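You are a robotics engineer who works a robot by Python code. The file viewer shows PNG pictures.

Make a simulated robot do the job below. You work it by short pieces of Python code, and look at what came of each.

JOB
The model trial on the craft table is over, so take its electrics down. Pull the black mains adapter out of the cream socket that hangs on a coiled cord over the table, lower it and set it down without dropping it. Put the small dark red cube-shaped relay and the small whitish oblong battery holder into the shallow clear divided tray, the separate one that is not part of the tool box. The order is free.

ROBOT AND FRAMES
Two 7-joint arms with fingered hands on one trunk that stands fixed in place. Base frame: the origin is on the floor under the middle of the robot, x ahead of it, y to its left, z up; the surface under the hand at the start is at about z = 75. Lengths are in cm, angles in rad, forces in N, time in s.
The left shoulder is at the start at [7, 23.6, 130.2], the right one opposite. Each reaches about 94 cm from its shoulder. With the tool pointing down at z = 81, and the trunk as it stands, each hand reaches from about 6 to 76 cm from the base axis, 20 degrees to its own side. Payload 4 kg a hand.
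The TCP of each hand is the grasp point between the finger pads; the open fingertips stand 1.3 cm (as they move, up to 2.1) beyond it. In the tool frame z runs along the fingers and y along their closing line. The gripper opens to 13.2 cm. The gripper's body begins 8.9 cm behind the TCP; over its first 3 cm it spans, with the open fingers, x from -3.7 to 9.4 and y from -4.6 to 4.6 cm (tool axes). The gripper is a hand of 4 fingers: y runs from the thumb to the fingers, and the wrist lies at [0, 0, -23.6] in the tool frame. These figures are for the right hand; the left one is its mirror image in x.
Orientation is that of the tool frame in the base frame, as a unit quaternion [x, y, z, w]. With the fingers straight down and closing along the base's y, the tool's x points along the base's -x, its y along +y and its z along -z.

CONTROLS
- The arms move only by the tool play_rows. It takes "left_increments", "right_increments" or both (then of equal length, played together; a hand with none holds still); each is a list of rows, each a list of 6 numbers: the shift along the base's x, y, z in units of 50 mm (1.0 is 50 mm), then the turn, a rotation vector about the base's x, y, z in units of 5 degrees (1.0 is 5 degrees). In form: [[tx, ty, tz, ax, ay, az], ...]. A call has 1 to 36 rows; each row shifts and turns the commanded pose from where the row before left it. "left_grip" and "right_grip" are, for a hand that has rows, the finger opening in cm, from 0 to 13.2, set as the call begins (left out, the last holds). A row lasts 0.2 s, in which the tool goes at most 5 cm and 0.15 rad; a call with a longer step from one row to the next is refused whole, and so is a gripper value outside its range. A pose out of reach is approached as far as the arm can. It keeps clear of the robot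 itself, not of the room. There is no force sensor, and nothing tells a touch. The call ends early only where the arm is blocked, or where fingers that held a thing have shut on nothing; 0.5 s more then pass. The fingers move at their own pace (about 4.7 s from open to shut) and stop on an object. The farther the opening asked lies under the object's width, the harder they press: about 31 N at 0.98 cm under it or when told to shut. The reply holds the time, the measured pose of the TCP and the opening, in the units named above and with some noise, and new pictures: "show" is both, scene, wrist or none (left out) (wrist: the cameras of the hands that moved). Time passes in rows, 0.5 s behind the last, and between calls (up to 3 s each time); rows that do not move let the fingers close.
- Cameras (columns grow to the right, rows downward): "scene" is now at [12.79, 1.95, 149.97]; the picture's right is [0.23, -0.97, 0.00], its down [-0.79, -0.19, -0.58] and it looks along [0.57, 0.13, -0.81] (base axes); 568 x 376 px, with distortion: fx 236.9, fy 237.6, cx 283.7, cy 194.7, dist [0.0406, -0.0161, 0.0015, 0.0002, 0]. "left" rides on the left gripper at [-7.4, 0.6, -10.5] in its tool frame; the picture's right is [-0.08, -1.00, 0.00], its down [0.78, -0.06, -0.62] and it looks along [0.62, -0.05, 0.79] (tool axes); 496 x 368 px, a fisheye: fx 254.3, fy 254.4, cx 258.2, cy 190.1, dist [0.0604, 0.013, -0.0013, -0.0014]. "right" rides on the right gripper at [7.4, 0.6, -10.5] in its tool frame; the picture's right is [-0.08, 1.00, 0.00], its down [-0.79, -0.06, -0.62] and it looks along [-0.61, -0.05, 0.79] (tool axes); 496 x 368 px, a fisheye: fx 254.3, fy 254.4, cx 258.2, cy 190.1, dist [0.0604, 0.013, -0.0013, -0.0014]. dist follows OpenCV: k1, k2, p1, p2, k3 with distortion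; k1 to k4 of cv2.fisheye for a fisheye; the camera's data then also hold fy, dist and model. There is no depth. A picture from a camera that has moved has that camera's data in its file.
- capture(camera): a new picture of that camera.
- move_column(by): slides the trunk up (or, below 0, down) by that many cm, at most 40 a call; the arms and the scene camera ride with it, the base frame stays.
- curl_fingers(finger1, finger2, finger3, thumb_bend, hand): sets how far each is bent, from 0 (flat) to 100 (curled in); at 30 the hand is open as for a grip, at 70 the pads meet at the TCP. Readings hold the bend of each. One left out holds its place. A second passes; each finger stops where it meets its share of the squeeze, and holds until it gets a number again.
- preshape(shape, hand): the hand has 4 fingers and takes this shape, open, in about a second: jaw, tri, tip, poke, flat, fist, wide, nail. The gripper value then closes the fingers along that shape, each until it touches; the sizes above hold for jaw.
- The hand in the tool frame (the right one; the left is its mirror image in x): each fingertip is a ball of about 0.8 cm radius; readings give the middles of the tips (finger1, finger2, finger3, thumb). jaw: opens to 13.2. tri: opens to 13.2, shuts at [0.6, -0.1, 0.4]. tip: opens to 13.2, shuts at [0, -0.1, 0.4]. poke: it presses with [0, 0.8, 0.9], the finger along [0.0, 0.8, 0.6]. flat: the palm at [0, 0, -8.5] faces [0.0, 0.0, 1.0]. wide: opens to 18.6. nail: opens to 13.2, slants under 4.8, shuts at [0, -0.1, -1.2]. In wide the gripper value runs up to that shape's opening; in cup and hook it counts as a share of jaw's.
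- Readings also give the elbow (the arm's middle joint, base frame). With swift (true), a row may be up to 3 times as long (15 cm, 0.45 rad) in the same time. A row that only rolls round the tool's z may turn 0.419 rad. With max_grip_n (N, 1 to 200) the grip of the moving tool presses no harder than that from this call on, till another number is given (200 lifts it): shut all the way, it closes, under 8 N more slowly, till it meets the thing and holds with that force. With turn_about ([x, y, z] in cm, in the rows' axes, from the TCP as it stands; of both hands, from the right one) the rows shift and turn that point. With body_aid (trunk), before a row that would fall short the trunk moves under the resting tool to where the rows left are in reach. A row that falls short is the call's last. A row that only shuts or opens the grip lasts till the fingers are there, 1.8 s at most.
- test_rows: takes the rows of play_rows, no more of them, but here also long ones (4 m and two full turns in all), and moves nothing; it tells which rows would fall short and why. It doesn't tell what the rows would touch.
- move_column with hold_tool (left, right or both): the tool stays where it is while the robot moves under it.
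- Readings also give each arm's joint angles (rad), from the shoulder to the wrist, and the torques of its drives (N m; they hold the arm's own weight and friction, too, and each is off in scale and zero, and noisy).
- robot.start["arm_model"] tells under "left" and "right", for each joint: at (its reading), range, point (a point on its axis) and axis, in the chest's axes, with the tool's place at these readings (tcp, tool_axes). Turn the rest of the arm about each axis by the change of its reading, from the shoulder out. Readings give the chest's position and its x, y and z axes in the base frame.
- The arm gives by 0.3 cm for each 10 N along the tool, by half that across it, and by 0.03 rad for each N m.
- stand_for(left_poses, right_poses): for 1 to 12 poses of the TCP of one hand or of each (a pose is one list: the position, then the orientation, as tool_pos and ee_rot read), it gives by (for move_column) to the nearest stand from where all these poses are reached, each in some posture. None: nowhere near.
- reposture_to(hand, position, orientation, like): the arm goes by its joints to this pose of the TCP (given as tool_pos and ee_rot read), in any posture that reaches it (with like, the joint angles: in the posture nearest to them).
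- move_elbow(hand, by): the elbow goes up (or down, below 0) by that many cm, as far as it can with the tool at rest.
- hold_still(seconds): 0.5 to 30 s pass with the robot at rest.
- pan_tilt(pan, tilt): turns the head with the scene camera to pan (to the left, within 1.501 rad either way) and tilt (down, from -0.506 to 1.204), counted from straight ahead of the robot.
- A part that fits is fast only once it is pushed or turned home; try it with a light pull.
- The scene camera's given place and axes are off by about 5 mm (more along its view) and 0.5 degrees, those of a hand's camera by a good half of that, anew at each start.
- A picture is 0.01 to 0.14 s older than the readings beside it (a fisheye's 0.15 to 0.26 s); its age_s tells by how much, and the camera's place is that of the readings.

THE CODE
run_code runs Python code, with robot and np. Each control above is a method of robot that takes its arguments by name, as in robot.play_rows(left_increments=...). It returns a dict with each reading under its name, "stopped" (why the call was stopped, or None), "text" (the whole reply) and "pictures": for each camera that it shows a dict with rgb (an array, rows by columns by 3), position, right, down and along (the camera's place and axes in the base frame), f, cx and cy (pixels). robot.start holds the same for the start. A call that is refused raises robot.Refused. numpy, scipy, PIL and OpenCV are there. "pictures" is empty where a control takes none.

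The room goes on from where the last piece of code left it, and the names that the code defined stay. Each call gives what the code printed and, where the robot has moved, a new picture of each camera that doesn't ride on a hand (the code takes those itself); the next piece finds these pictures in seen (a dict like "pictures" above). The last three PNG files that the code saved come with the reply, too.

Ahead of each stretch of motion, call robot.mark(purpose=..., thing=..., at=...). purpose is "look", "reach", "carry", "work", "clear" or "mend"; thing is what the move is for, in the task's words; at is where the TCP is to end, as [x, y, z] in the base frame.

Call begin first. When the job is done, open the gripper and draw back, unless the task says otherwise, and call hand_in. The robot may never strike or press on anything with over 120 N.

Request:
begin()

```text
The code runs in /workdir/runs/start0.
t: 0.0
left_tool_pos: [47.7, 47.25, 118.33]
left_ee_rot: [0.0, 1.0, 0.0, 0.0]
left_finger_gap: 13.18
left_shape: jaw
left_bend: [30.0, 30.0, 30.0, 30.0]
left_fingertips: [[-2.28, 7.43, 0.51], [-0.05, 7.46, 0.43], [2.34, 7.39, 0.51], [0.0, -7.65, 0.39]]
left_joint angles: [-0.307, 2.368, 0.204, 1.714, -1.223, 0.709, -2.655]
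left_joint torques: [14.44, 10.49, 6.63, -5.83, 0.07, 0.03, -0.02]
left_elbow: [17.36, 47.32, 153.38]
right_tool_pos: [48.39, -4.15, 123.54]
right_ee_rot: [0.0, 1.0, 0.0, 0.001]
right_finger_gap: 13.21
right_shape: jaw
right_bend: [30.0, 30.0, 30.0, 30.0]
right_fingertips: [[2.35, 7.4, 0.41], [0.02, 7.48, 0.51], [-2.31, 7.38, 0.48], [0.04, -7.48, 0.41]]
right_joint angles: [2.335, 0.258, -1.836, 1.667, -1.461, 0.724, 1.347]
right_joint torques: [17.19, 2.96, 7.23, -6.12, 0.0, 0.2, -0.18]
right_elbow: [32.69, -29.39, 153.32]
trunk travel left (down, up): [-78.1, 15.9]
chest position: [0.4, 0.08, 130.11]
chest axes: [[1.0, 0.0004, -0.0032], [-0.0004, 1.0, -0.0014], [0.0032, 0.0014, 1.0]]
head pan, tilt: [0.232, 0.944]
at 0 s; pictures: scene
```

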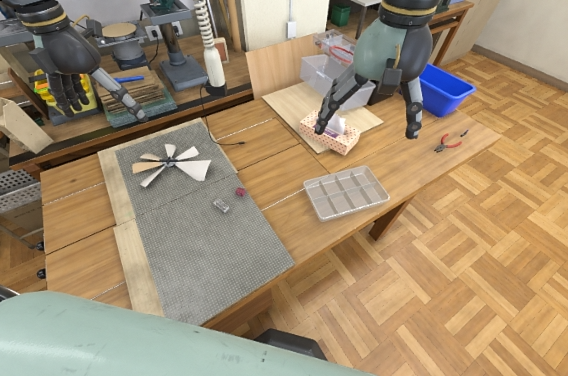

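```python
import numpy as np, cv2
from PIL import Image
print(robot.start.keys())
def save(p,name,s=2,crop=None):
    im=Image.fromarray(p['rgb'])
    if crop: im=im.crop(crop)
    im=im.resize((int(im.width*s),int(im.height*s)),Image.BICUBIC); im.save(name)
r=robot.capture('scene'); S0=r['pictures']['scene']
print({k:v for k,v in S0.items() if k!='rgb'})
L0=robot.capture('left')['pictures']['left']; R0=robot.capture('right')['pictures']['right']
print({k:v for k,v in L0.items() if k!='rgb'})
print({k:v for k,v in R0.items() if k!='rgb'})
save(S0,'s.png',3);save(L0,'l.png',2.5);save(R0,'r.png',2.5)
print(robot.start['arm_model'])
```

```text
dict_keys(['stopped', 'text', 't', 'left_tool_pos', 'left_ee_rot', 'left_finger_gap', 'left_shape', 'left_bend', 'left_fingertips', 'left_joint angles', 'left_joint torques', 'left_elbow', 'right_tool_pos', 'right_ee_rot', 'right_finger_gap', 'right_shape', 'right_bend', 'right_fingertips', 'right_joint angles', 'right_joint torques', 'right_elbow', 'trunk travel left (down, up)', 'chest position', 'chest axes', 'head pan, tilt', 'pictures', 'arm_model'])
Traceback (most recent call last):
  File "code1", line 9, in <module>
    r=robot.capture('scene'); S0=r['pictures']['scene']
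TypeError: Robot.__getattr__.<locals>.call() takes 0 positional arguments but 1 was given
at 0 s; pictures: none, as the robot has not moved
```

```python
r=robot.capture(camera='scene'); S0=r['pictures']['scene']
print({k:v for k,v in S0.items() if k!='rgb'})
L0=robot.capture(camera='left')['pictures']['left']; R0=robot.capture(camera='right')['pictures']['right']
print({k:v for k,v in L0.items() if k!='rgb'})
print({k:v for k,v in R0.items() if k!='rgb'})
save(S0,'s.png',3);save(L0,'l.png',2.5);save(R0,'r.png',2.5)
print(robot.start['arm_model'])
```

```text
{'position': array([ 12.79,   1.95, 149.97]), 'right': array([ 2.308e-01, -9.730e-01,  6.000e-04]), 'down': array([-0.7901, -0.1878, -0.5835]), 'along': array([ 0.5679,  0.1342, -0.8121]), 'f': 236.9, 'cx': 283.7, 'cy': 194.7, 'fy': 237.6, 'dist': array([ 0.0406, -0.0161,  0.0015,  0.0002,  0.    ]), 'model': 'radial', 'age_s': 0.11}
{'position': array([ 55.02,  48.03, 128.94]), 'right': array([ 0.0777, -0.9969,  0.0016]), 'down': array([-0.7849, -0.0602,  0.6168]), 'along': array([-0.6148, -0.0492, -0.7872]), 'f': 254.3, 'cx': 258.2, 'cy': 190.1, 'fy': 254.4, 'dist': array([ 0.0604,  0.013 , -0.0013, -0.0014]), 'model': 'fisheye', 'age_s': 0.211}
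{'position': array([ 40.86,  -3.74, 134.07]), 'right': array([ 7.540e-02,  9.972e-01, -5.000e-04]), 'down': array([ 0.7859, -0.0591,  0.6156]), 'along': array([ 0.6139, -0.0469, -0.788 ]), 'f': 254.3, 'cx': 258.2, 'cy': 190.1, 'fy': 254.4, 'dist': array([ 0.0604,  0.013 , -0.0013, -0.0014]), 'model': 'fisheye', 'age_s': 0.241}
{'left': {'at': [-0.30735, 2.36754, 0.20473, 1.71461, -1.2233, 0.70808, -2.65412], 'range': [[-1.15192, 2.96706], [-0.40143, 2.56563], [-2.56563, 2.56563], [0.03491, 2.51327], [-1.46608, 1.46608], [-2.00713, 2.00713], [-3.00197, 3.00197]], 'point': [[6.59, 16.04, 0.07], [6.59, 23.37, 0.08], [8.82, 30.64, 7.2], [17.09, 47.16, 23.32], [44.42, 42.44, 18.25], [46.84, 46.96, 12.31], [46.87, 46.97, 6.81]], 'axis': [[0.0, -1.0, -0.0014], [0.9541, 0.0004, -0.2995], [-0.2142, -0.6981, -0.6833], [-0.011, 0.7012, -0.7129], [-0.3519, -0.6701, -0.6536], [-0.8838, 0.4679, -0.0039], [-0.0055, -0.002, 1.0]], 'slides': [False, False, False, False, False, False, False], 'tcp': [46.97, 47.0, -11.32], 'tool_axes': [[-1.0, -0.0004, -0.0055], [-0.0005, 1.0, 0.002], [0.0055, 0.002, -1.0]]}, 'right': {'at': [2.33577, 0.25901, -1.83556, 1.66609, -1.46049, 0.72484, 1.34687], 'range': [[-1.15192, 2.96706], [-0.40143, 2.56563], [-2.56563, 2.56563], [0.03491, 2.51327], [-1.46608, 1.46608], [-2.00713, 2.00713], [-3.00197, 3.00197]], 'point': [[6.59, -16.41, 0.03], [6.59, -23.73, 0.02], [13.83, -26.41, 7.01], [31.86, -29.74, 23.29], [42.32, -3.56, 23.17], [47.43, -4.7, 17.32], [47.46, -4.69, 11.82]], 'axis': [[0.0, -1.0, -0.0014], [0.6948, 0.001, -0.7192], [0.6952, -0.2571, 0.6713], [-0.6224, 0.2518, 0.7411], [0.7262, -0.1673, 0.6668], [0.2215, 0.9751, 0.0033], [0.0056, 0.0021, -1.0]], 'slides': [False, False, False, False, False, False, False], 'tcp': [47.56, -4.65, -6.31], 'tool_axes':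 [[-1.0, -0.0004, -0.0056], [-0.0005, 1.0, 0.0021], [0.0056, 0.0021, -1.0]]}}
at 0 s; pictures: s.png, l.png, r.png
```

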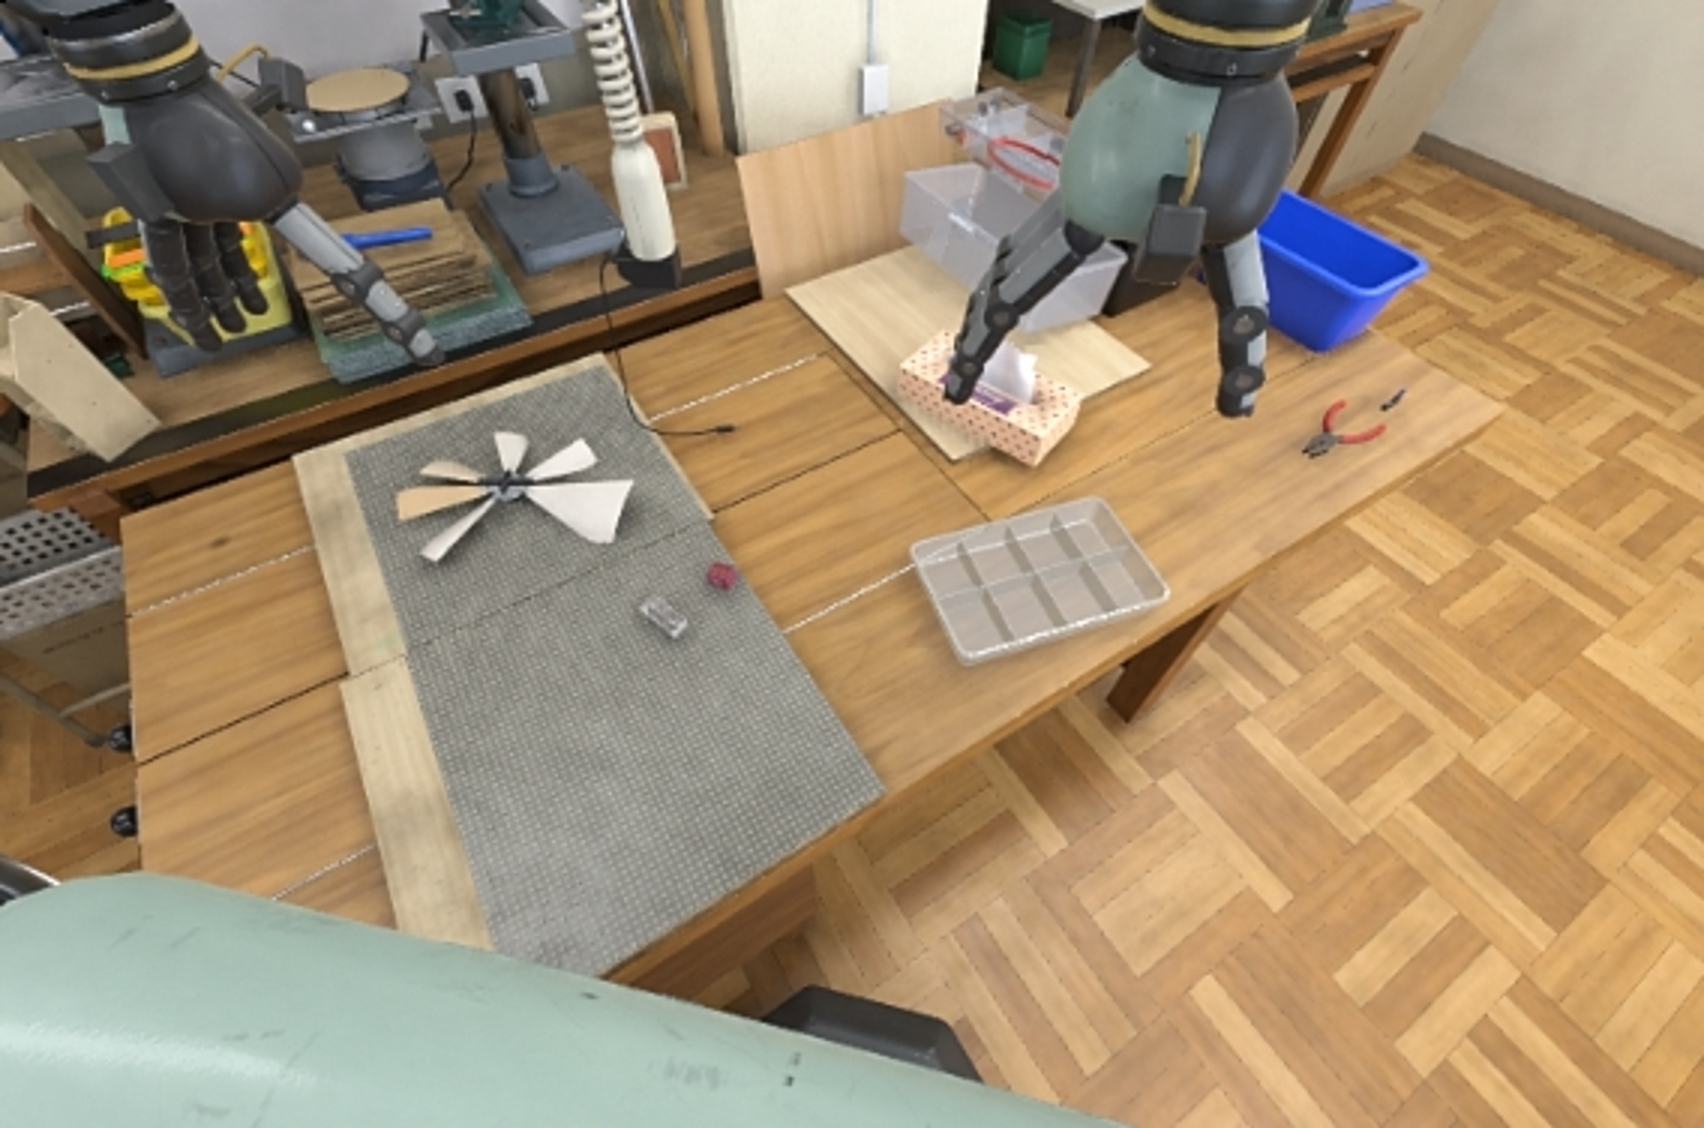

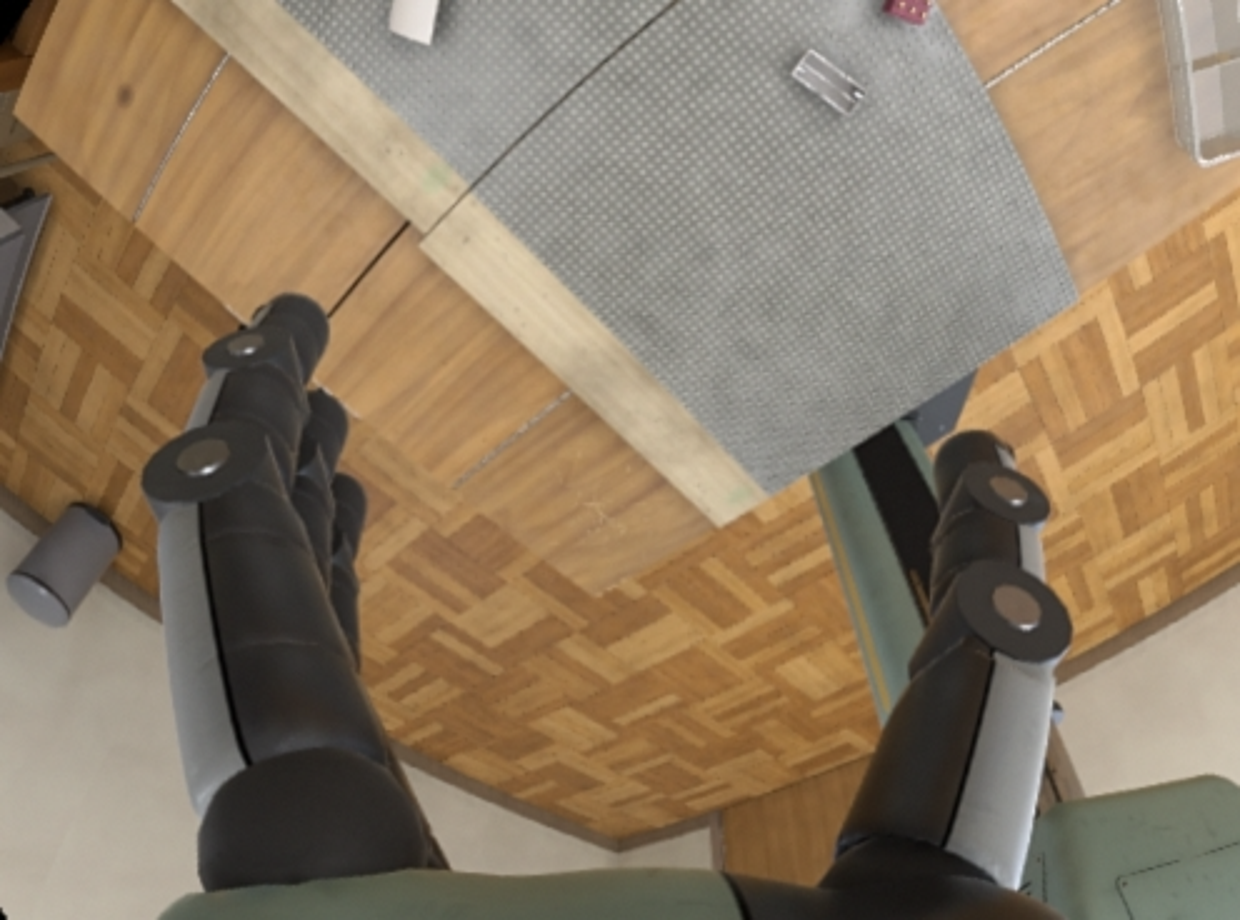

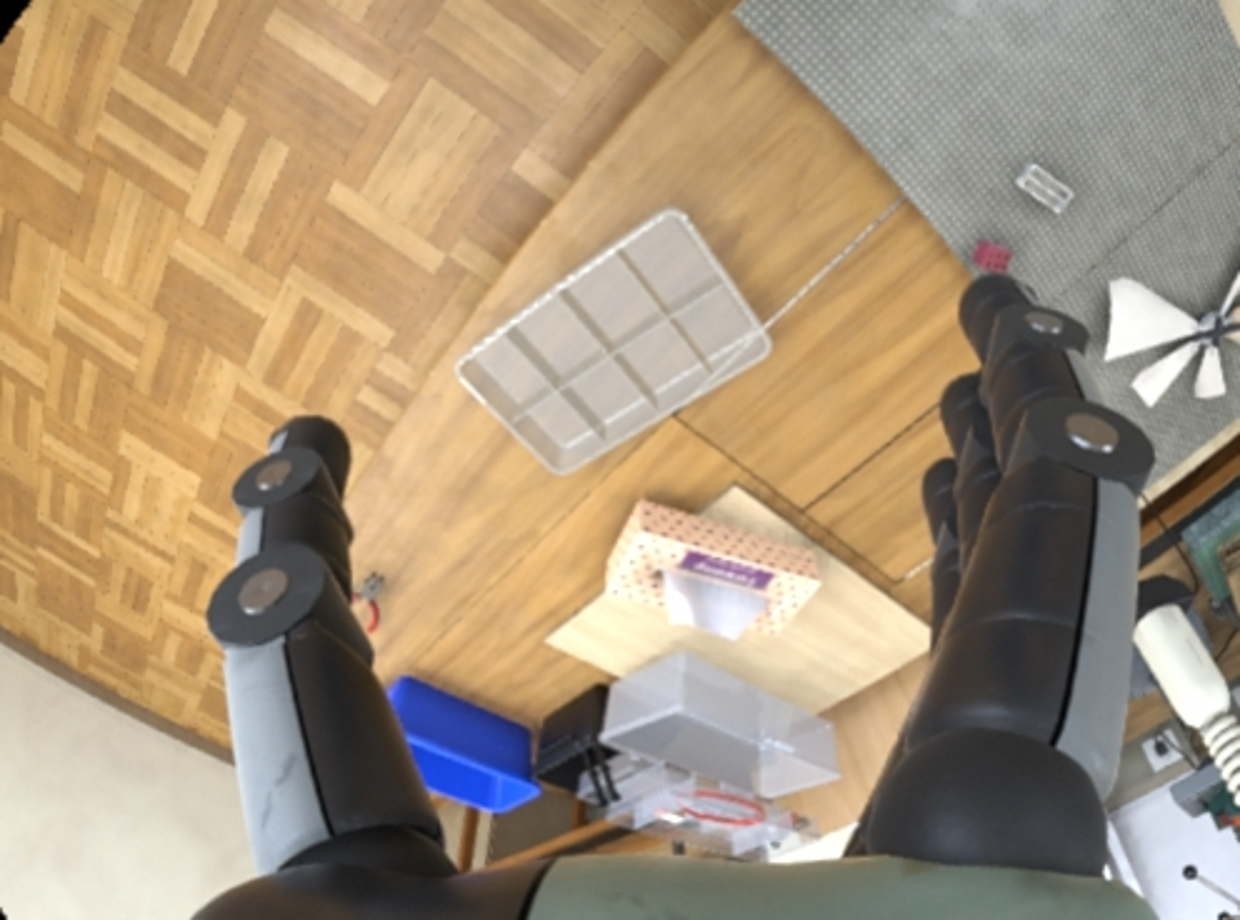

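```python
from scipy.spatial.transform import Rotation as Rot
def K(p): return np.array([[p['f'],0,p['cx']],[0,p['fy'],p['cy']],[0,0,1.]])
def Rm(p): return np.stack([p['right'],p['down'],p['along']],1)
def ray(p,u,v):
    pt=np.array([[[u,v]]],float)
    if p['model']=='fisheye':
        x=(u-p['cx'])/p['f'];y=(v-p['cy'])/p['fy'];rd=np.hypot(x,y);k=p['dist'];th=rd
        for i in range(30):
            th-= (th*(1+k[0]*th**2+k[1]*th**4+k[2]*th**6+k[3]*th**8)-rd)/(1+3*k[0]*th**2+5*k[1]*th**4+7*k[2]*th**6+9*k[3]*th**8)
        d=np.array([np.sin(th)*x/max(rd,1e-9),np.sin(th)*y/max(rd,1e-9),np.cos(th)])
    else:
        n=cv2.undistortPoints(pt,K(p),np.array(p['dist'],float))[0,0]; d=np.array([n[0],n[1],1.])
    d=Rm(p)@d; return np.array(p['position'],float),d/np.linalg.norm(d)
def proj(p,X):
    X=np.atleast_2d(np.array(X,float)); c=(X-p['position'])@Rm(p)
    if p['model']=='fisheye':
        r=np.hypot(c[:,0],c[:,1]);th=np.arctan2(r,c[:,2]);k=p['dist']
        td=th*(1+k[0]*th**2+k[1]*th**4+k[2]*th**6+k[3]*th**8)
        return np.stack([p['f']*td*c[:,0]/r+p['cx'],p['fy']*td*c[:,1]/r+p['cy']],1)
    return cv2.projectPoints(c,np.zeros(3),np.zeros(3),K(p),np.array(p['dist'],float))[0][:,0]
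def onz(p,u,v,z):
    o,d=ray(p,u,v); return o+d*(z-o[2])/d[2]
def tri(*obs):
    A=np.zeros((3,3));b=np.zeros(3);rs=[]
    for p,u,v in obs:
        o,d=ray(p,u,v);M=np.eye(3)-np.outer(d,d);A+=M;b+=M@o;rs.append((o,M))
    X=np.linalg.solve(A,b); return X.round(2),[round(float(np.linalg.norm(M@(X-o))),2) for o,M in rs]
from PIL import ImageDraw
def zoom(p,box,s,name=None,grid=10,pts=None,gamma=1.0):
    a=p['rgb']
    if gamma!=1.0: a=(255*(a/255.)**gamma).astype(np.uint8)
    im=Image.fromarray(a).crop(box); im=im.resize((im.width*s,im.height*s),Image.BICUBIC)
    d=ImageDraw.Draw(im)
    if grid:
      for u in range((box[0]//grid+1)*grid,box[2],grid):
        x=(u-box[0]+.5)*s; d.line([(x,0),(x,8)],fill=(255,0,0)); d.text((x+2,8),str(u),fill=(255,0,0))
      for v in range((box[1]//grid+1)*grid,box[3],grid):
        y=(v-box[1]+.5)*s; d.line([(0,y),(8,y)],fill=(255,0,0)); d.text((10,y-4),str(v),fill=(255,0,0))
      for u in range((box[0]//grid+1)*grid,box[2],grid):
        for v in range((box[1]//grid+1)*grid,box[3],grid):
            x=(u-box[0]+.5)*s;y=(v-box[1]+.5)*s; d.ellipse([x-1,y-1,x+1,y+1],fill=(0,255,255))
    if pts is not None:
        for u,v in pts:
            x=(u-box[0]+.5)*s;y=(v-box[1]+.5)*s; d.ellipse([x-2.5,y-2.5,x+2.5,y+2.5],fill=(0,255,0))
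    if name: im.save(name)
    return im
def side(ims,name):
    W=sum(i.width for i in ims);H=max(i.height for i in ims);o=Image.new('RGB',(W,H));x=0
    for i in ims:o.paste(i,(x,0));x+=i.width
    o.save(name)
side([zoom(S0,(180,0,260,160),7,gamma=.6),zoom(R0,(430,190,496,340),7,gamma=.6)],'a.png')
side([zoom(S0,(205,178,255,220),12),zoom(R0,(385,60,435,115),12),zoom(L0,(310,0,380,52),10)],'b.png')
side([zoom(S0,(295,155,400,230),8),zoom(R0,(175,75,315,195),6)],'c.png')
```

```text
at 0 s; pictures: a.png, b.png, c.png
```

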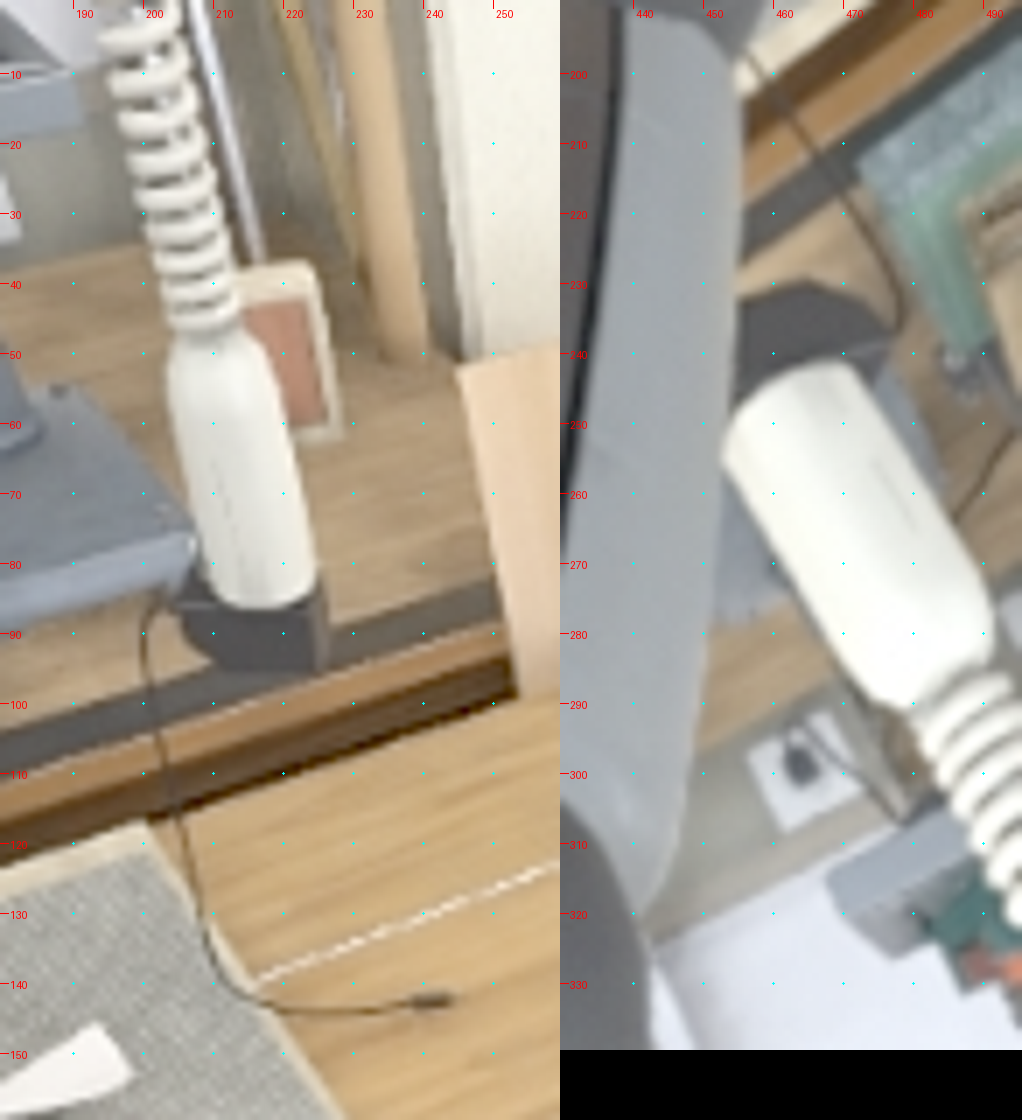

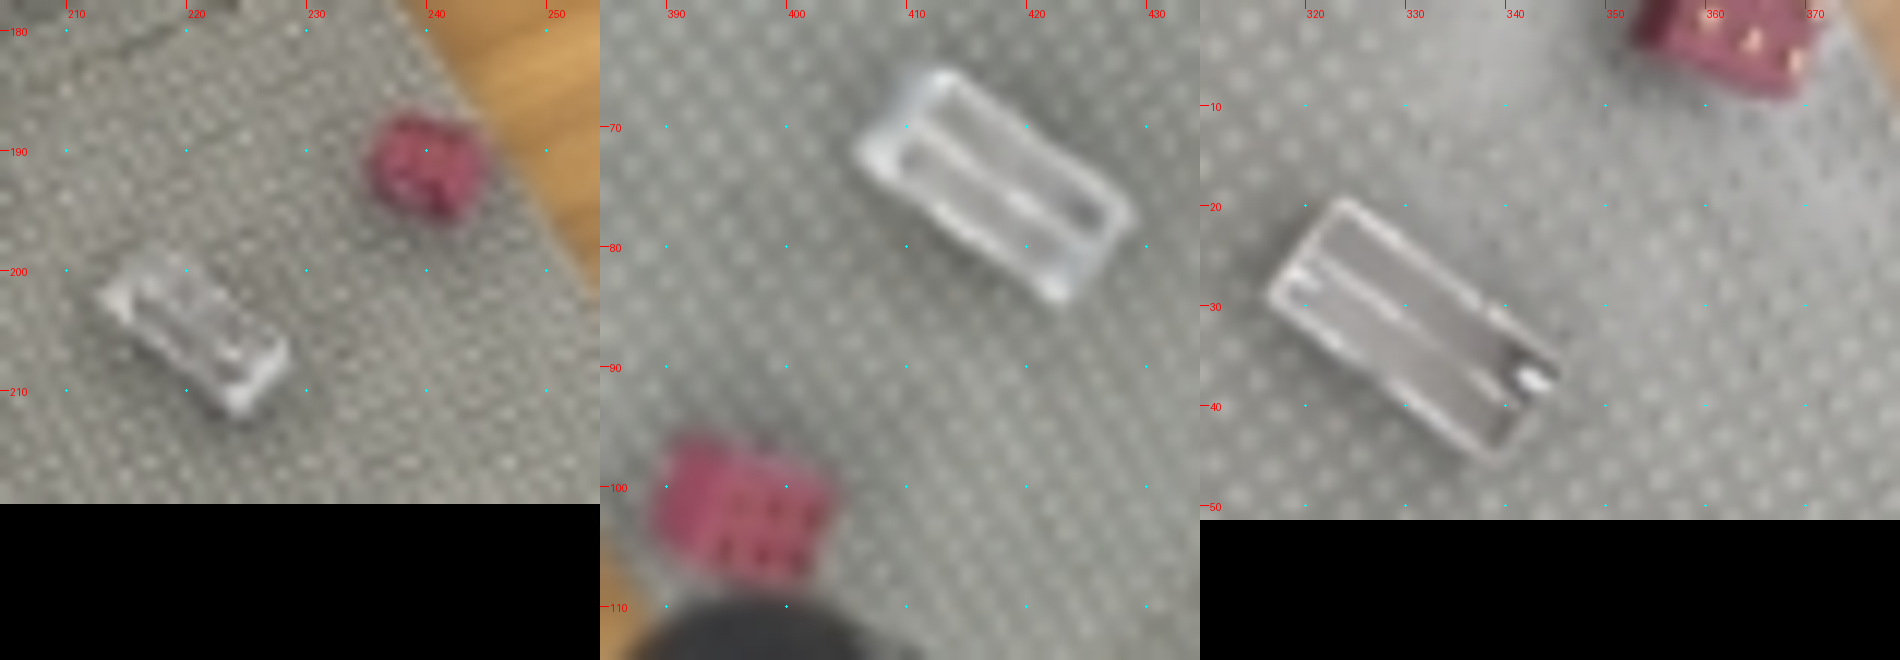

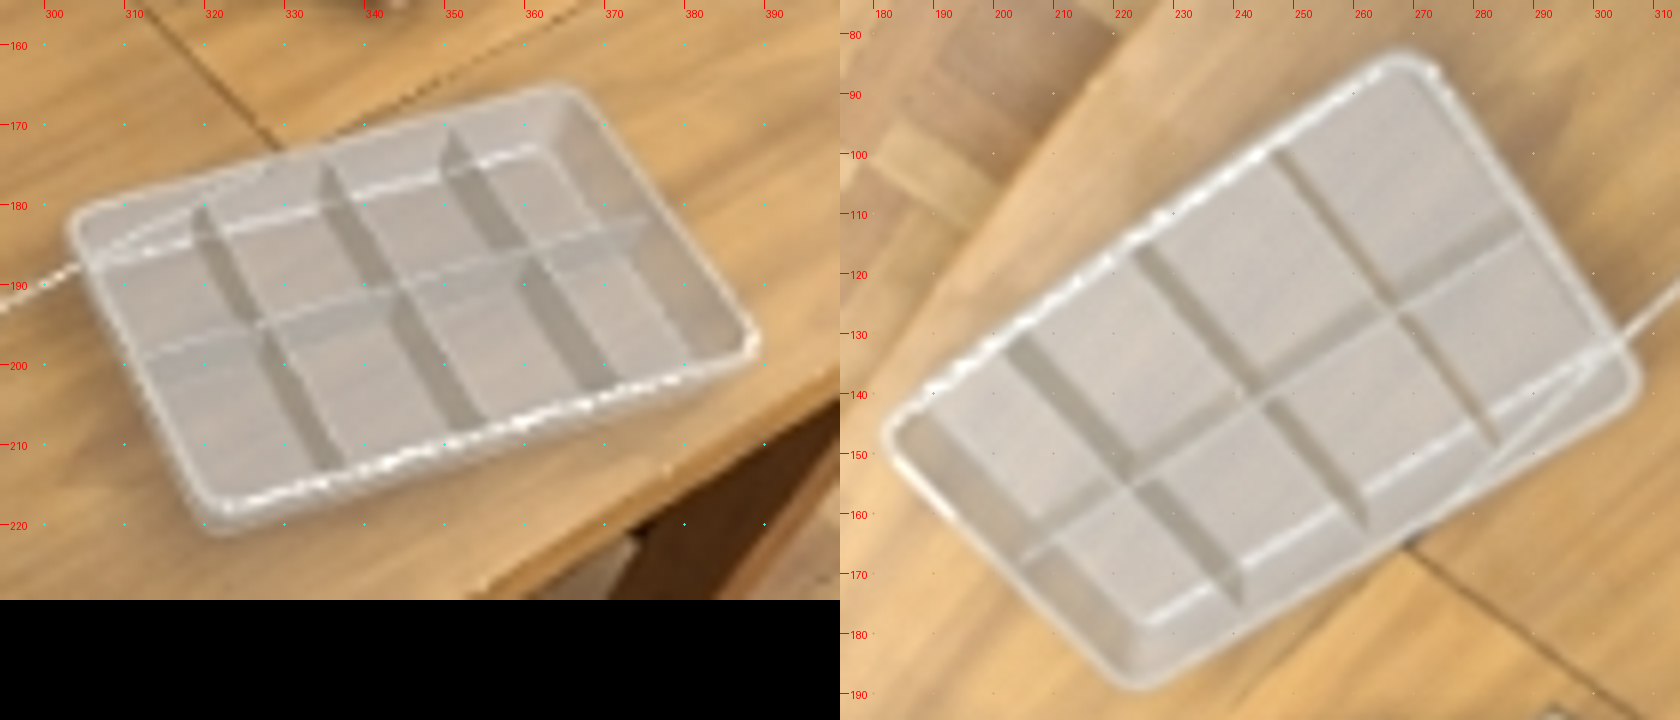

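```python
print('holder corners')
print(tri((S0,212.5,202),(R0,429,77.3),(L0,316.2,29)))
print(tri((S0,217.5,197.7),(R0,423,84.8),(L0,323.5,19)))
print(tri((S0,228.7,206.5),(R0,405.7,72.3),(L0,345.3,36.5)))
print(tri((S0,224.3,212),(R0,413,65),(L0,338.6,45.8)))
print('holder c',tri((S0,220.7,204.7),(R0,417.7,75),(L0,331,32.5)))
print('relay top c',tri((S0,239.8,190.6),(R0,398.2,103.6)))
print('relay corner',tri((S0,242,195),(R0,396,97),(L0,369,9.5)))
print('mat corner', tri((S0,885/3-.33,792/3-.33),(R0,735/2.5-.3,13/2.5-.3),(L0,1078/2.5-.3,298/2.5-.3)))
print('seam/mat', tri((S0,785/3-.33,632/3-.33),(R0,905/2.5-.3,200/2.5-.3),(L0,987/2.5-.3,86/2.5-.3)))
print('tray rim')
for a,b in [((303.5,181.8),(307.5,139.5)),((365.3,165.3),(223.5,188.5)),((389,198),(182,146.5)),((321,218),(269,83.5))]:
    print(tri((S0,*a),(R0,*b)))
print('divider crossing')
for a,b in [((327,195),(267,126)),((344.5,189.7),(243.5,141.5)),((361.3,185.2),(222.3,155.5))]:
    print(tri((S0,*a),(R0,*b)))
print('floor corner',tri((S0,362,173),(R0,225,178)))
print('socket top',tri((S0,209,47),(R0,484.5,287)))
print('socket bottom',tri((S0,216.5,82),(R0,462,249)))
print('cable exit',tri((S0,203,85),(R0,477,238)))
print('plug end',onz(S0,244,142.5,75.3),onz(S0,222,144,75.3),onz(S0,213,141,75.3))
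print('fan',tri((S0,508/3,485/3),(R0,1215/2.5,325/2.5)))
print('fan blade',tri((S0,633/3,481/3),(R0,1106/2.5,360/2.5)),tri((S0,612/3,542/3),(R0,1112/2.5,280/2.5)))
for n,(u,v) in dict(t1=(600,985),t2=(1503,410),t3=(122,517),t4=(760,300),m1=(605,355),m2=(712,518),b1=(785,290),b2=(950,462)).items(): print(n,onz(S0,u/3,v/3,75).round(1))
```

```text
holder corners
(array([53.75, 37.29, 77.9 ]), [1.0, 0.83, 0.26])
(array([55.84, 36.17, 77.84]), [1.12, 0.99, 0.23])
(array([53.31, 31.09, 77.24]), [1.1, 1.06, 0.1])
(array([51.19, 32.19, 77.28]), [0.65, 0.54, 0.24])
holder c (array([53.54, 34.21, 77.45]), [0.96, 0.84, 0.22])
relay top c (array([61.35, 30.23, 76.86]), [0.7, 0.7])
relay corner (array([58.99, 28.1 , 78.58]), [0.61, 0.51, 0.41])
mat corner (array([39.06,  4.09, 76.1 ]), [0.51, 0.51, 0.16])
seam/mat (array([55.82, 20.06, 75.52]), [0.58, 0.59, 0.21])
tray rim
(array([69.45,  6.86, 79.2 ]), [0.87, 0.87])
(array([ 76.51, -13.89,  86.78]), [0.78, 0.78])
(array([ 65.8 , -22.41,  84.26]), [0.48, 0.48])
(array([54.74, -1.78, 80.49]), [0.78, 0.78])
divider crossing
(array([64.46, -2.66, 80.73]), [0.91, 0.91])
(array([66.86, -8.21, 82.7 ]), [0.84, 0.84])
(array([ 69.11, -13.39,  84.22]), [0.68, 0.68])
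floor corner (array([ 76.39, -13.88,  82.69]), [0.84, 0.84])
socket top (array([ 90.27,  45.74, 113.5 ]), [0.56, 0.56])
socket bottom (array([ 90.41,  46.07, 101.54]), [0.61, 0.61])
cable exit (array([ 87.66,  50.29, 101.07]), [0.82, 0.82])
plug end [89.46303744 38.84558933 75.3       ] [86.16010445 48.25203307 75.3       ] [87.06269457 53.00984198 75.3       ]
fan (array([68.14, 63.14, 77.41]), [0.79, 0.79])
fan blade (array([72.38, 46.57, 78.22]), [0.61, 0.61]) (array([63.8 , 46.59, 75.3 ]), [0.6, 0.6])
t1 [16.1 26.3 75. ]
t2 [120.5 -75.5  75. ]
t3 [ 53.4 113.4  75. ]
t4 [122.8  44.9  75. ]
m1 [101.5  65.3  75. ]
m2 [71.7 35.7 75. ]
b1 [126.8  41.4  75. ]
b2 [90.2  5.2 75. ]
at 0 s; pictures: none, as the robot has not moved
```

```python
def ortho(p,z,xr,yr,res=0.1):
    xs=np.arange(xr[1],xr[0],-res); ys=np.arange(yr[1],yr[0],-res)
    X,Y=np.meshgrid(xs,ys,indexing='ij'); P=np.stack([X.ravel(),Y.ravel(),np.full(X.size,z)],1)
    if p['model']=='fisheye': uv=proj(p,P)
    else:
        c=(P-p['position'])@Rm(p); x=c[:,0]/c[:,2];y=c[:,1]/c[:,2];r2=x*x+y*y;k=p['dist']
        f=1+k[0]*r2+k[1]*r2*r2
        uv=np.stack([p['f']*(x*f+2*k[2]*x*y+k[3]*(r2+2*x*x))+p['cx'],p['fy']*(y*f+k[2]*(r2+2*y*y)+2*k[3]*x*y)+p['cy']],1)
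    m=uv.reshape(X.shape+(2,)).astype(np.float32)
    return cv2.remap(p['rgb'],m[...,0],m[...,1],cv2.INTER_CUBIC)
def ogrid(a,xr,yr,res,step=10):
    im=Image.fromarray(a);d=ImageDraw.Draw(im)
    for x in np.arange(np.ceil(xr[0]/step)*step,xr[1],step):
        for y in np.arange(np.ceil(yr[0]/step)*step,yr[1],step):
            u=(yr[1]-y)/res;v=(xr[1]-x)/res;d.ellipse([u-1.5,v-1.5,u+1.5,v+1.5],fill=(0,255,255))
        d.text((2,(xr[1]-x)/res-5),'%g'%x,fill=(255,0,0))
    for y in np.arange(np.ceil(yr[0]/step)*step,yr[1],step): d.text(((yr[1]-y)/res-5,2),'%g'%y,fill=(255,0,0))
    return im
def avg(cam,n=8):
    ps=[robot.capture(camera=cam)['pictures'][cam] for i in range(n)]
    q=dict(ps[0]); q['rgb']=np.mean([p['rgb'].astype(float) for p in ps],0).round().astype(np.uint8)
    for k in ['position','right','down','along']: q[k]=np.mean([p[k] for p in ps],0)
    return q
S0a=avg('scene');L0a=avg('left');R0a=avg('right')
print(np.abs(S0a['rgb'].astype(float)-S0['rgb']).mean(), S0a['position'],L0a['position'],R0a['position'],R0a['along'],L0a['along'])
xr=(10,110);yr=(-35,100)
for n,p in [('a',S0a),('b',R0a),('c',L0a)]: ogrid(ortho(p,75,xr,yr,.1),xr,yr,.1).save(n+'.png')
print(robot.capture(camera='scene')['text'])
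```

```text
0.621767618120068 [ 12.79   1.95 149.97] [ 55.02  48.03 128.94] [ 40.86  -3.74 134.07] [ 0.6139 -0.0469 -0.788 ] [-0.6148 -0.0492 -0.7872]
taken
at 0 s; pictures: a.png, b.png, c.png
```

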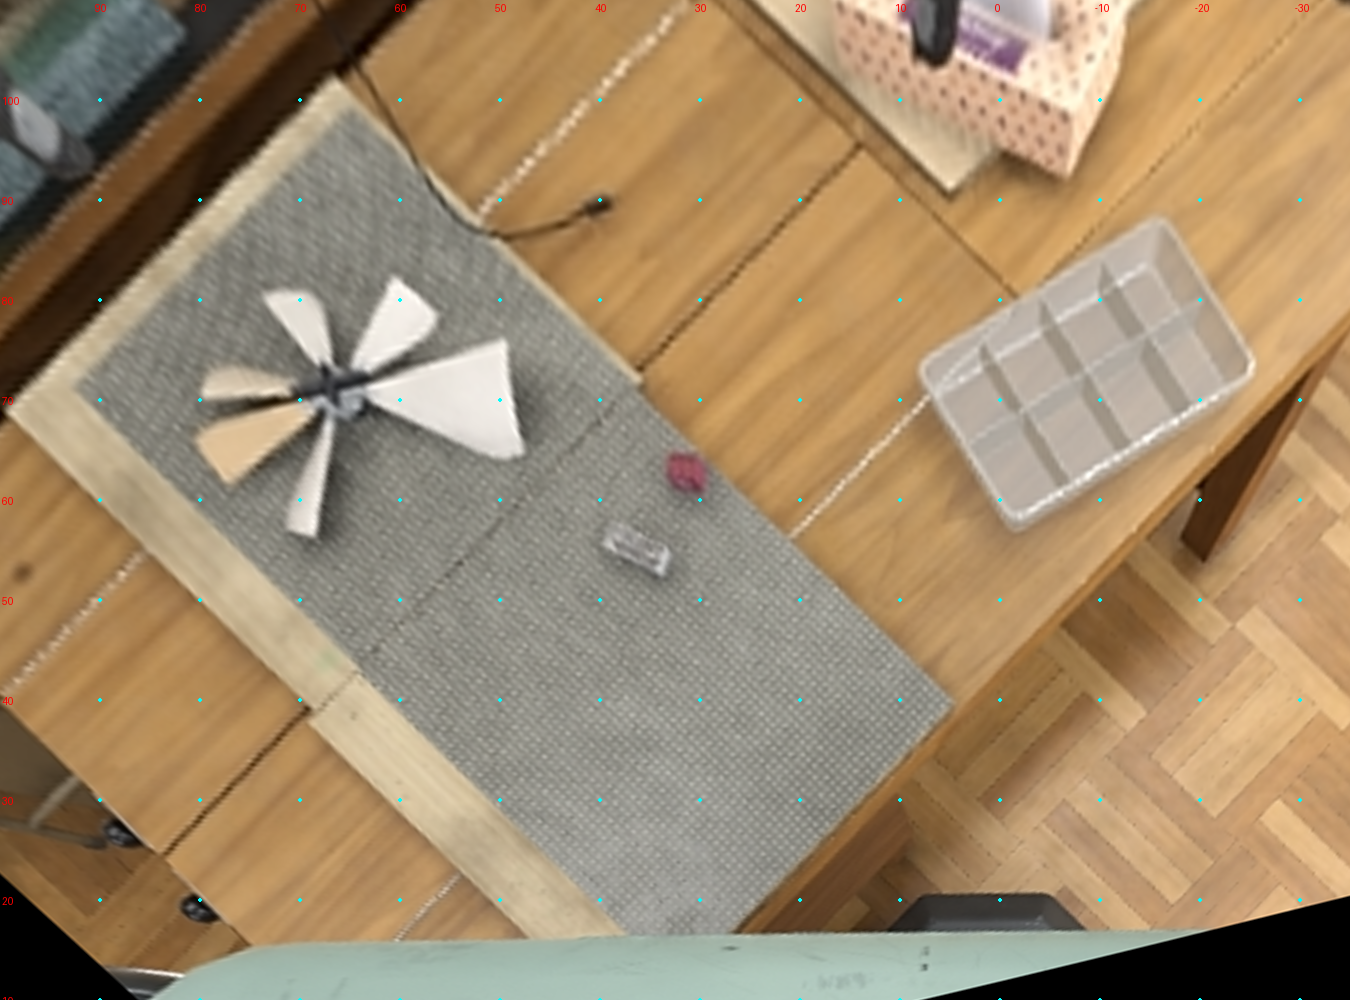

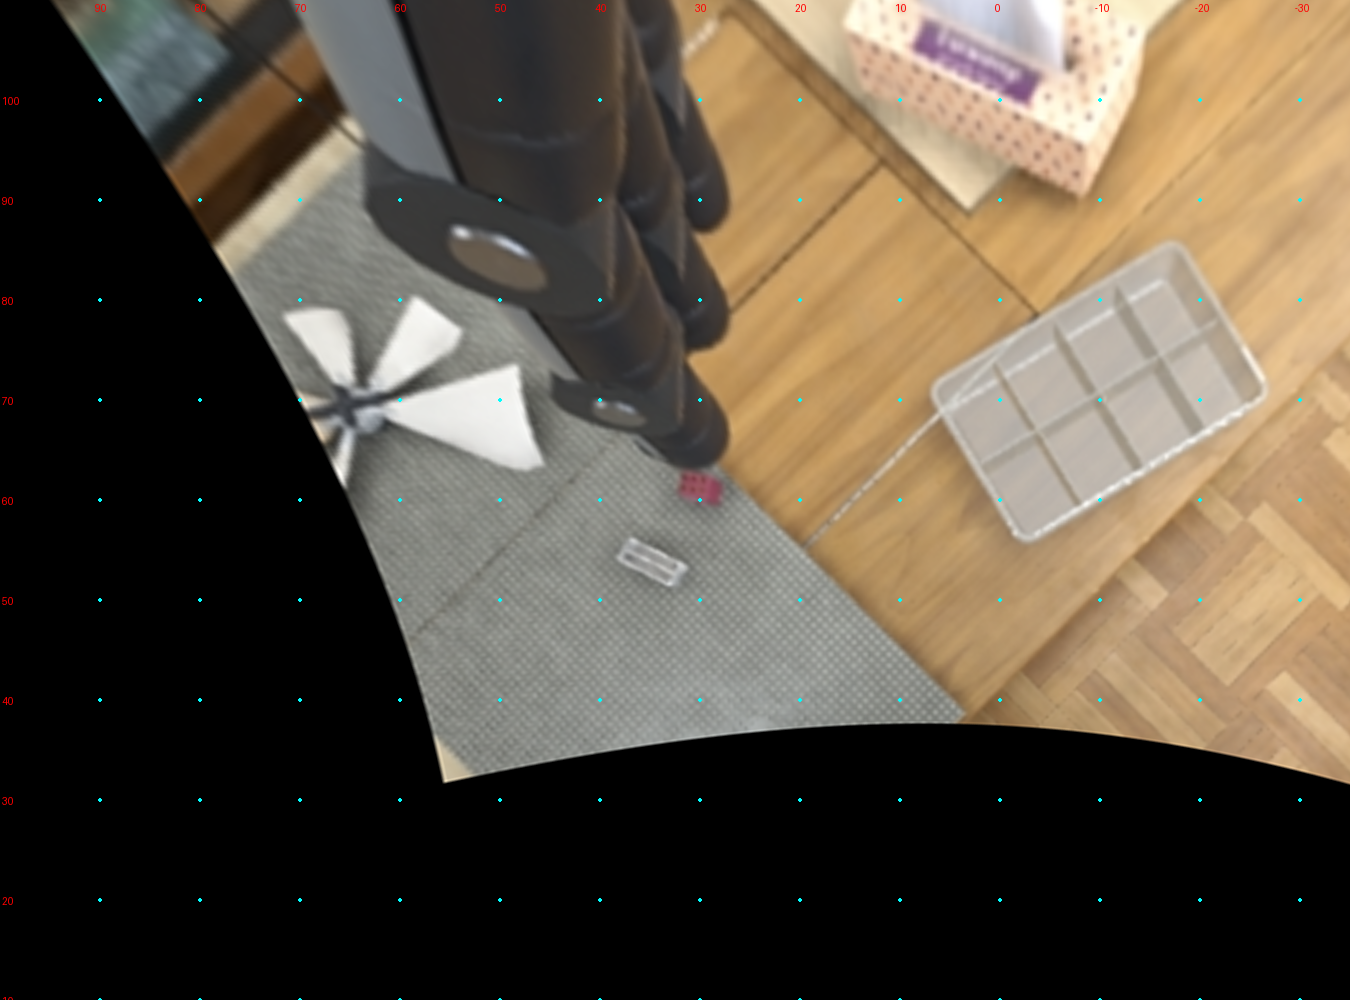

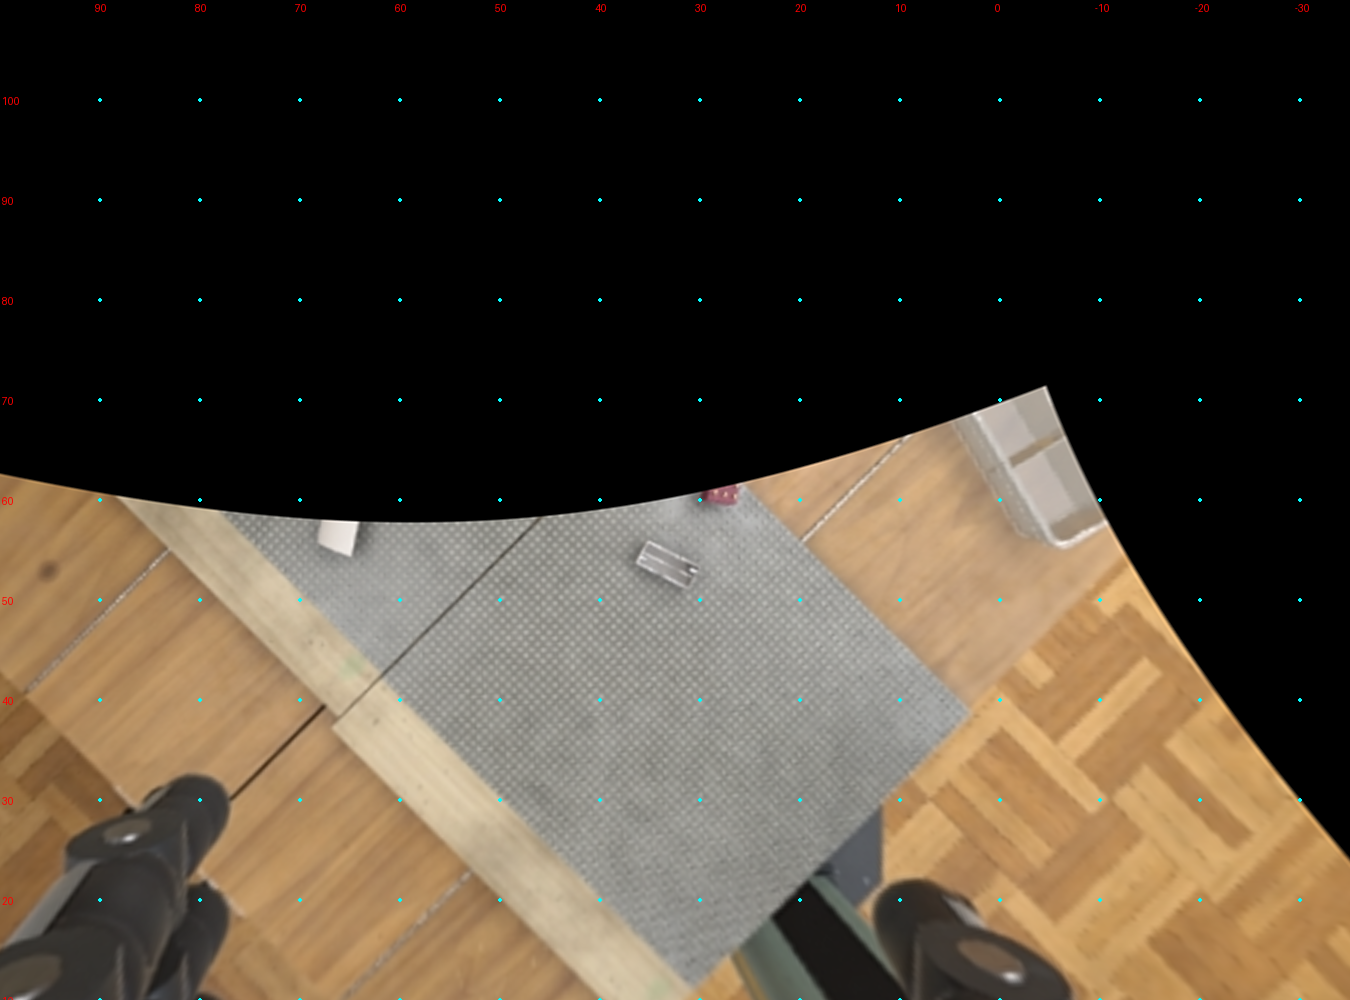

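```python
from scipy.optimize import least_squares
def o2p(p,u,v,z=75): return tuple(proj(p,[110-v*.1,100-u*.1,z])[0])
def match(pa,pb,z,centers,half=9,srch=5,res=0.2,thr=0.8):
    out=[]
    for x,y in centers:
        ok=True
        for p in (pa,pb):
            uv=proj(p,[[x+a*half,y+b*half,z] for a in(-1,1) for b in(-1,1)])
            if (uv<2).any() or (uv[:,0]>p['rgb'].shape[1]-3).any() or (uv[:,1]>p['rgb'].shape[0]-3).any(): ok=False
        if not ok: continue
        A=ortho(pa,z,(x-half,x+half),(y-half,y+half),res);B=ortho(pb,z,(x-half-srch,x+half+srch),(y-half-srch,y+half+srch),res)
        def f(a):
            g=cv2.cvtColor(a,cv2.COLOR_RGB2GRAY).astype(np.float32); return cv2.GaussianBlur(g,(0,0),1.5)-cv2.GaussianBlur(g,(0,0),12)
        m=cv2.matchTemplate(f(B),f(A),cv2.TM_CCOEFF_NORMED);_,mx,_,loc=cv2.minMaxLoc(m)
        if mx<thr or min(loc)==0 or max(loc)>=min(m.shape)-1: continue
        j,i=loc
        di=.5*(m[i-1,j]-m[i+1,j])/(m[i-1,j]-2*m[i,j]+m[i+1,j]);dj=.5*(m[i,j-1]-m[i,j+1])/(m[i,j-1]-2*m[i,j]+m[i,j+1])
        dx=srch-(i+di)*res;dy=srch-(j+dj)*res
        out.append((x,y,dx,dy,mx,proj(pa,[x,y,z])[0],proj(pb,[x+dx,y+dy,z])[0]))
    return out
mf=match(S0a,R0a,0,[(x,y) for x in range(20,140,15) for y in range(-170,-10,15)],half=14,srch=7,res=.3,thr=.75)
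for m in mf: print(np.round(m[:5],2))
def toolpts(r,h):
    R=Rot.from_quat(r[h+'_ee_rot']); return np.array(r[h+'_tool_pos'])+R.apply(r[h+'_fingertips'])
tp=np.vstack([toolpts(robot.start,'left'),toolpts(robot.start,'right')])
uv=proj(S0a,tp);print(uv.round(1))
side([zoom(S0a,(50,80,160,130),8,pts=uv,gamma=.6),zoom(S0a,(305,100,430,150),8,pts=uv,gamma=.6)],'a.png')
side([zoom(L0a,(80,100,160,220),5,pts=proj(L0a,tp[:4]),gamma=.6),zoom(L0a,(360,150,430,220),5,pts=proj(L0a,tp[:4]),gamma=.6),zoom(R0a,(80,150,160,220),5,pts=proj(R0a,tp[4:]),gamma=.6),zoom(R0a,(360,100,440,220),5,pts=proj(R0a,tp[4:]),gamma=.6)],'b.png')
```

```text
[ 50.   -80.    -2.07  -2.17   0.95]
[ 50.   -65.    -1.9   -1.98   0.94]
[ 50.   -50.    -1.79  -1.98   0.93]
[ 50.   -35.    -1.68  -2.01   0.89]
[ 50.   -20.    -1.39  -2.08   0.8 ]
[  65.   -110.     -2.32   -2.24    0.96]
[ 65.   -95.    -2.23  -2.17   0.95]
[ 65.   -80.    -2.14  -2.25   0.95]
[ 65.   -65.    -1.94  -2.06   0.96]
[ 65.   -50.    -1.92  -2.05   0.85]
[  80.   -125.     -2.54   -2.45    0.95]
[  80.   -110.     -2.38   -2.28    0.96]
[ 80.   -95.    -2.29  -2.25   0.96]
[ 80.   -80.    -2.25  -2.3    0.95]
[ 80.   -65.    -2.12  -2.17   0.92]
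[  95.   -125.     -2.72   -2.6     0.92]
[  95.   -110.     -2.57   -2.43    0.94]
[ 95.   -95.    -2.49  -2.35   0.95]
[ 95.   -80.    -2.4   -2.35   0.95]
[ 95.   -65.    -2.57  -2.62   0.79]
[ 110.   -140.     -2.83   -2.64    0.91]
[ 110.   -125.     -2.81   -2.58    0.89]
[110.   -80.    -2.66  -2.38   0.76]
[[ 93.5 103.4]
 [ 86.2 108.8]
 [ 78.8 115.8]
 [148.9 119.4]
 [320.9 131.4]
 [322.3 123.4]
 [324.6 115.3]
 [411.4 135.7]]
at 0 s; pictures: a.png, b.png
```

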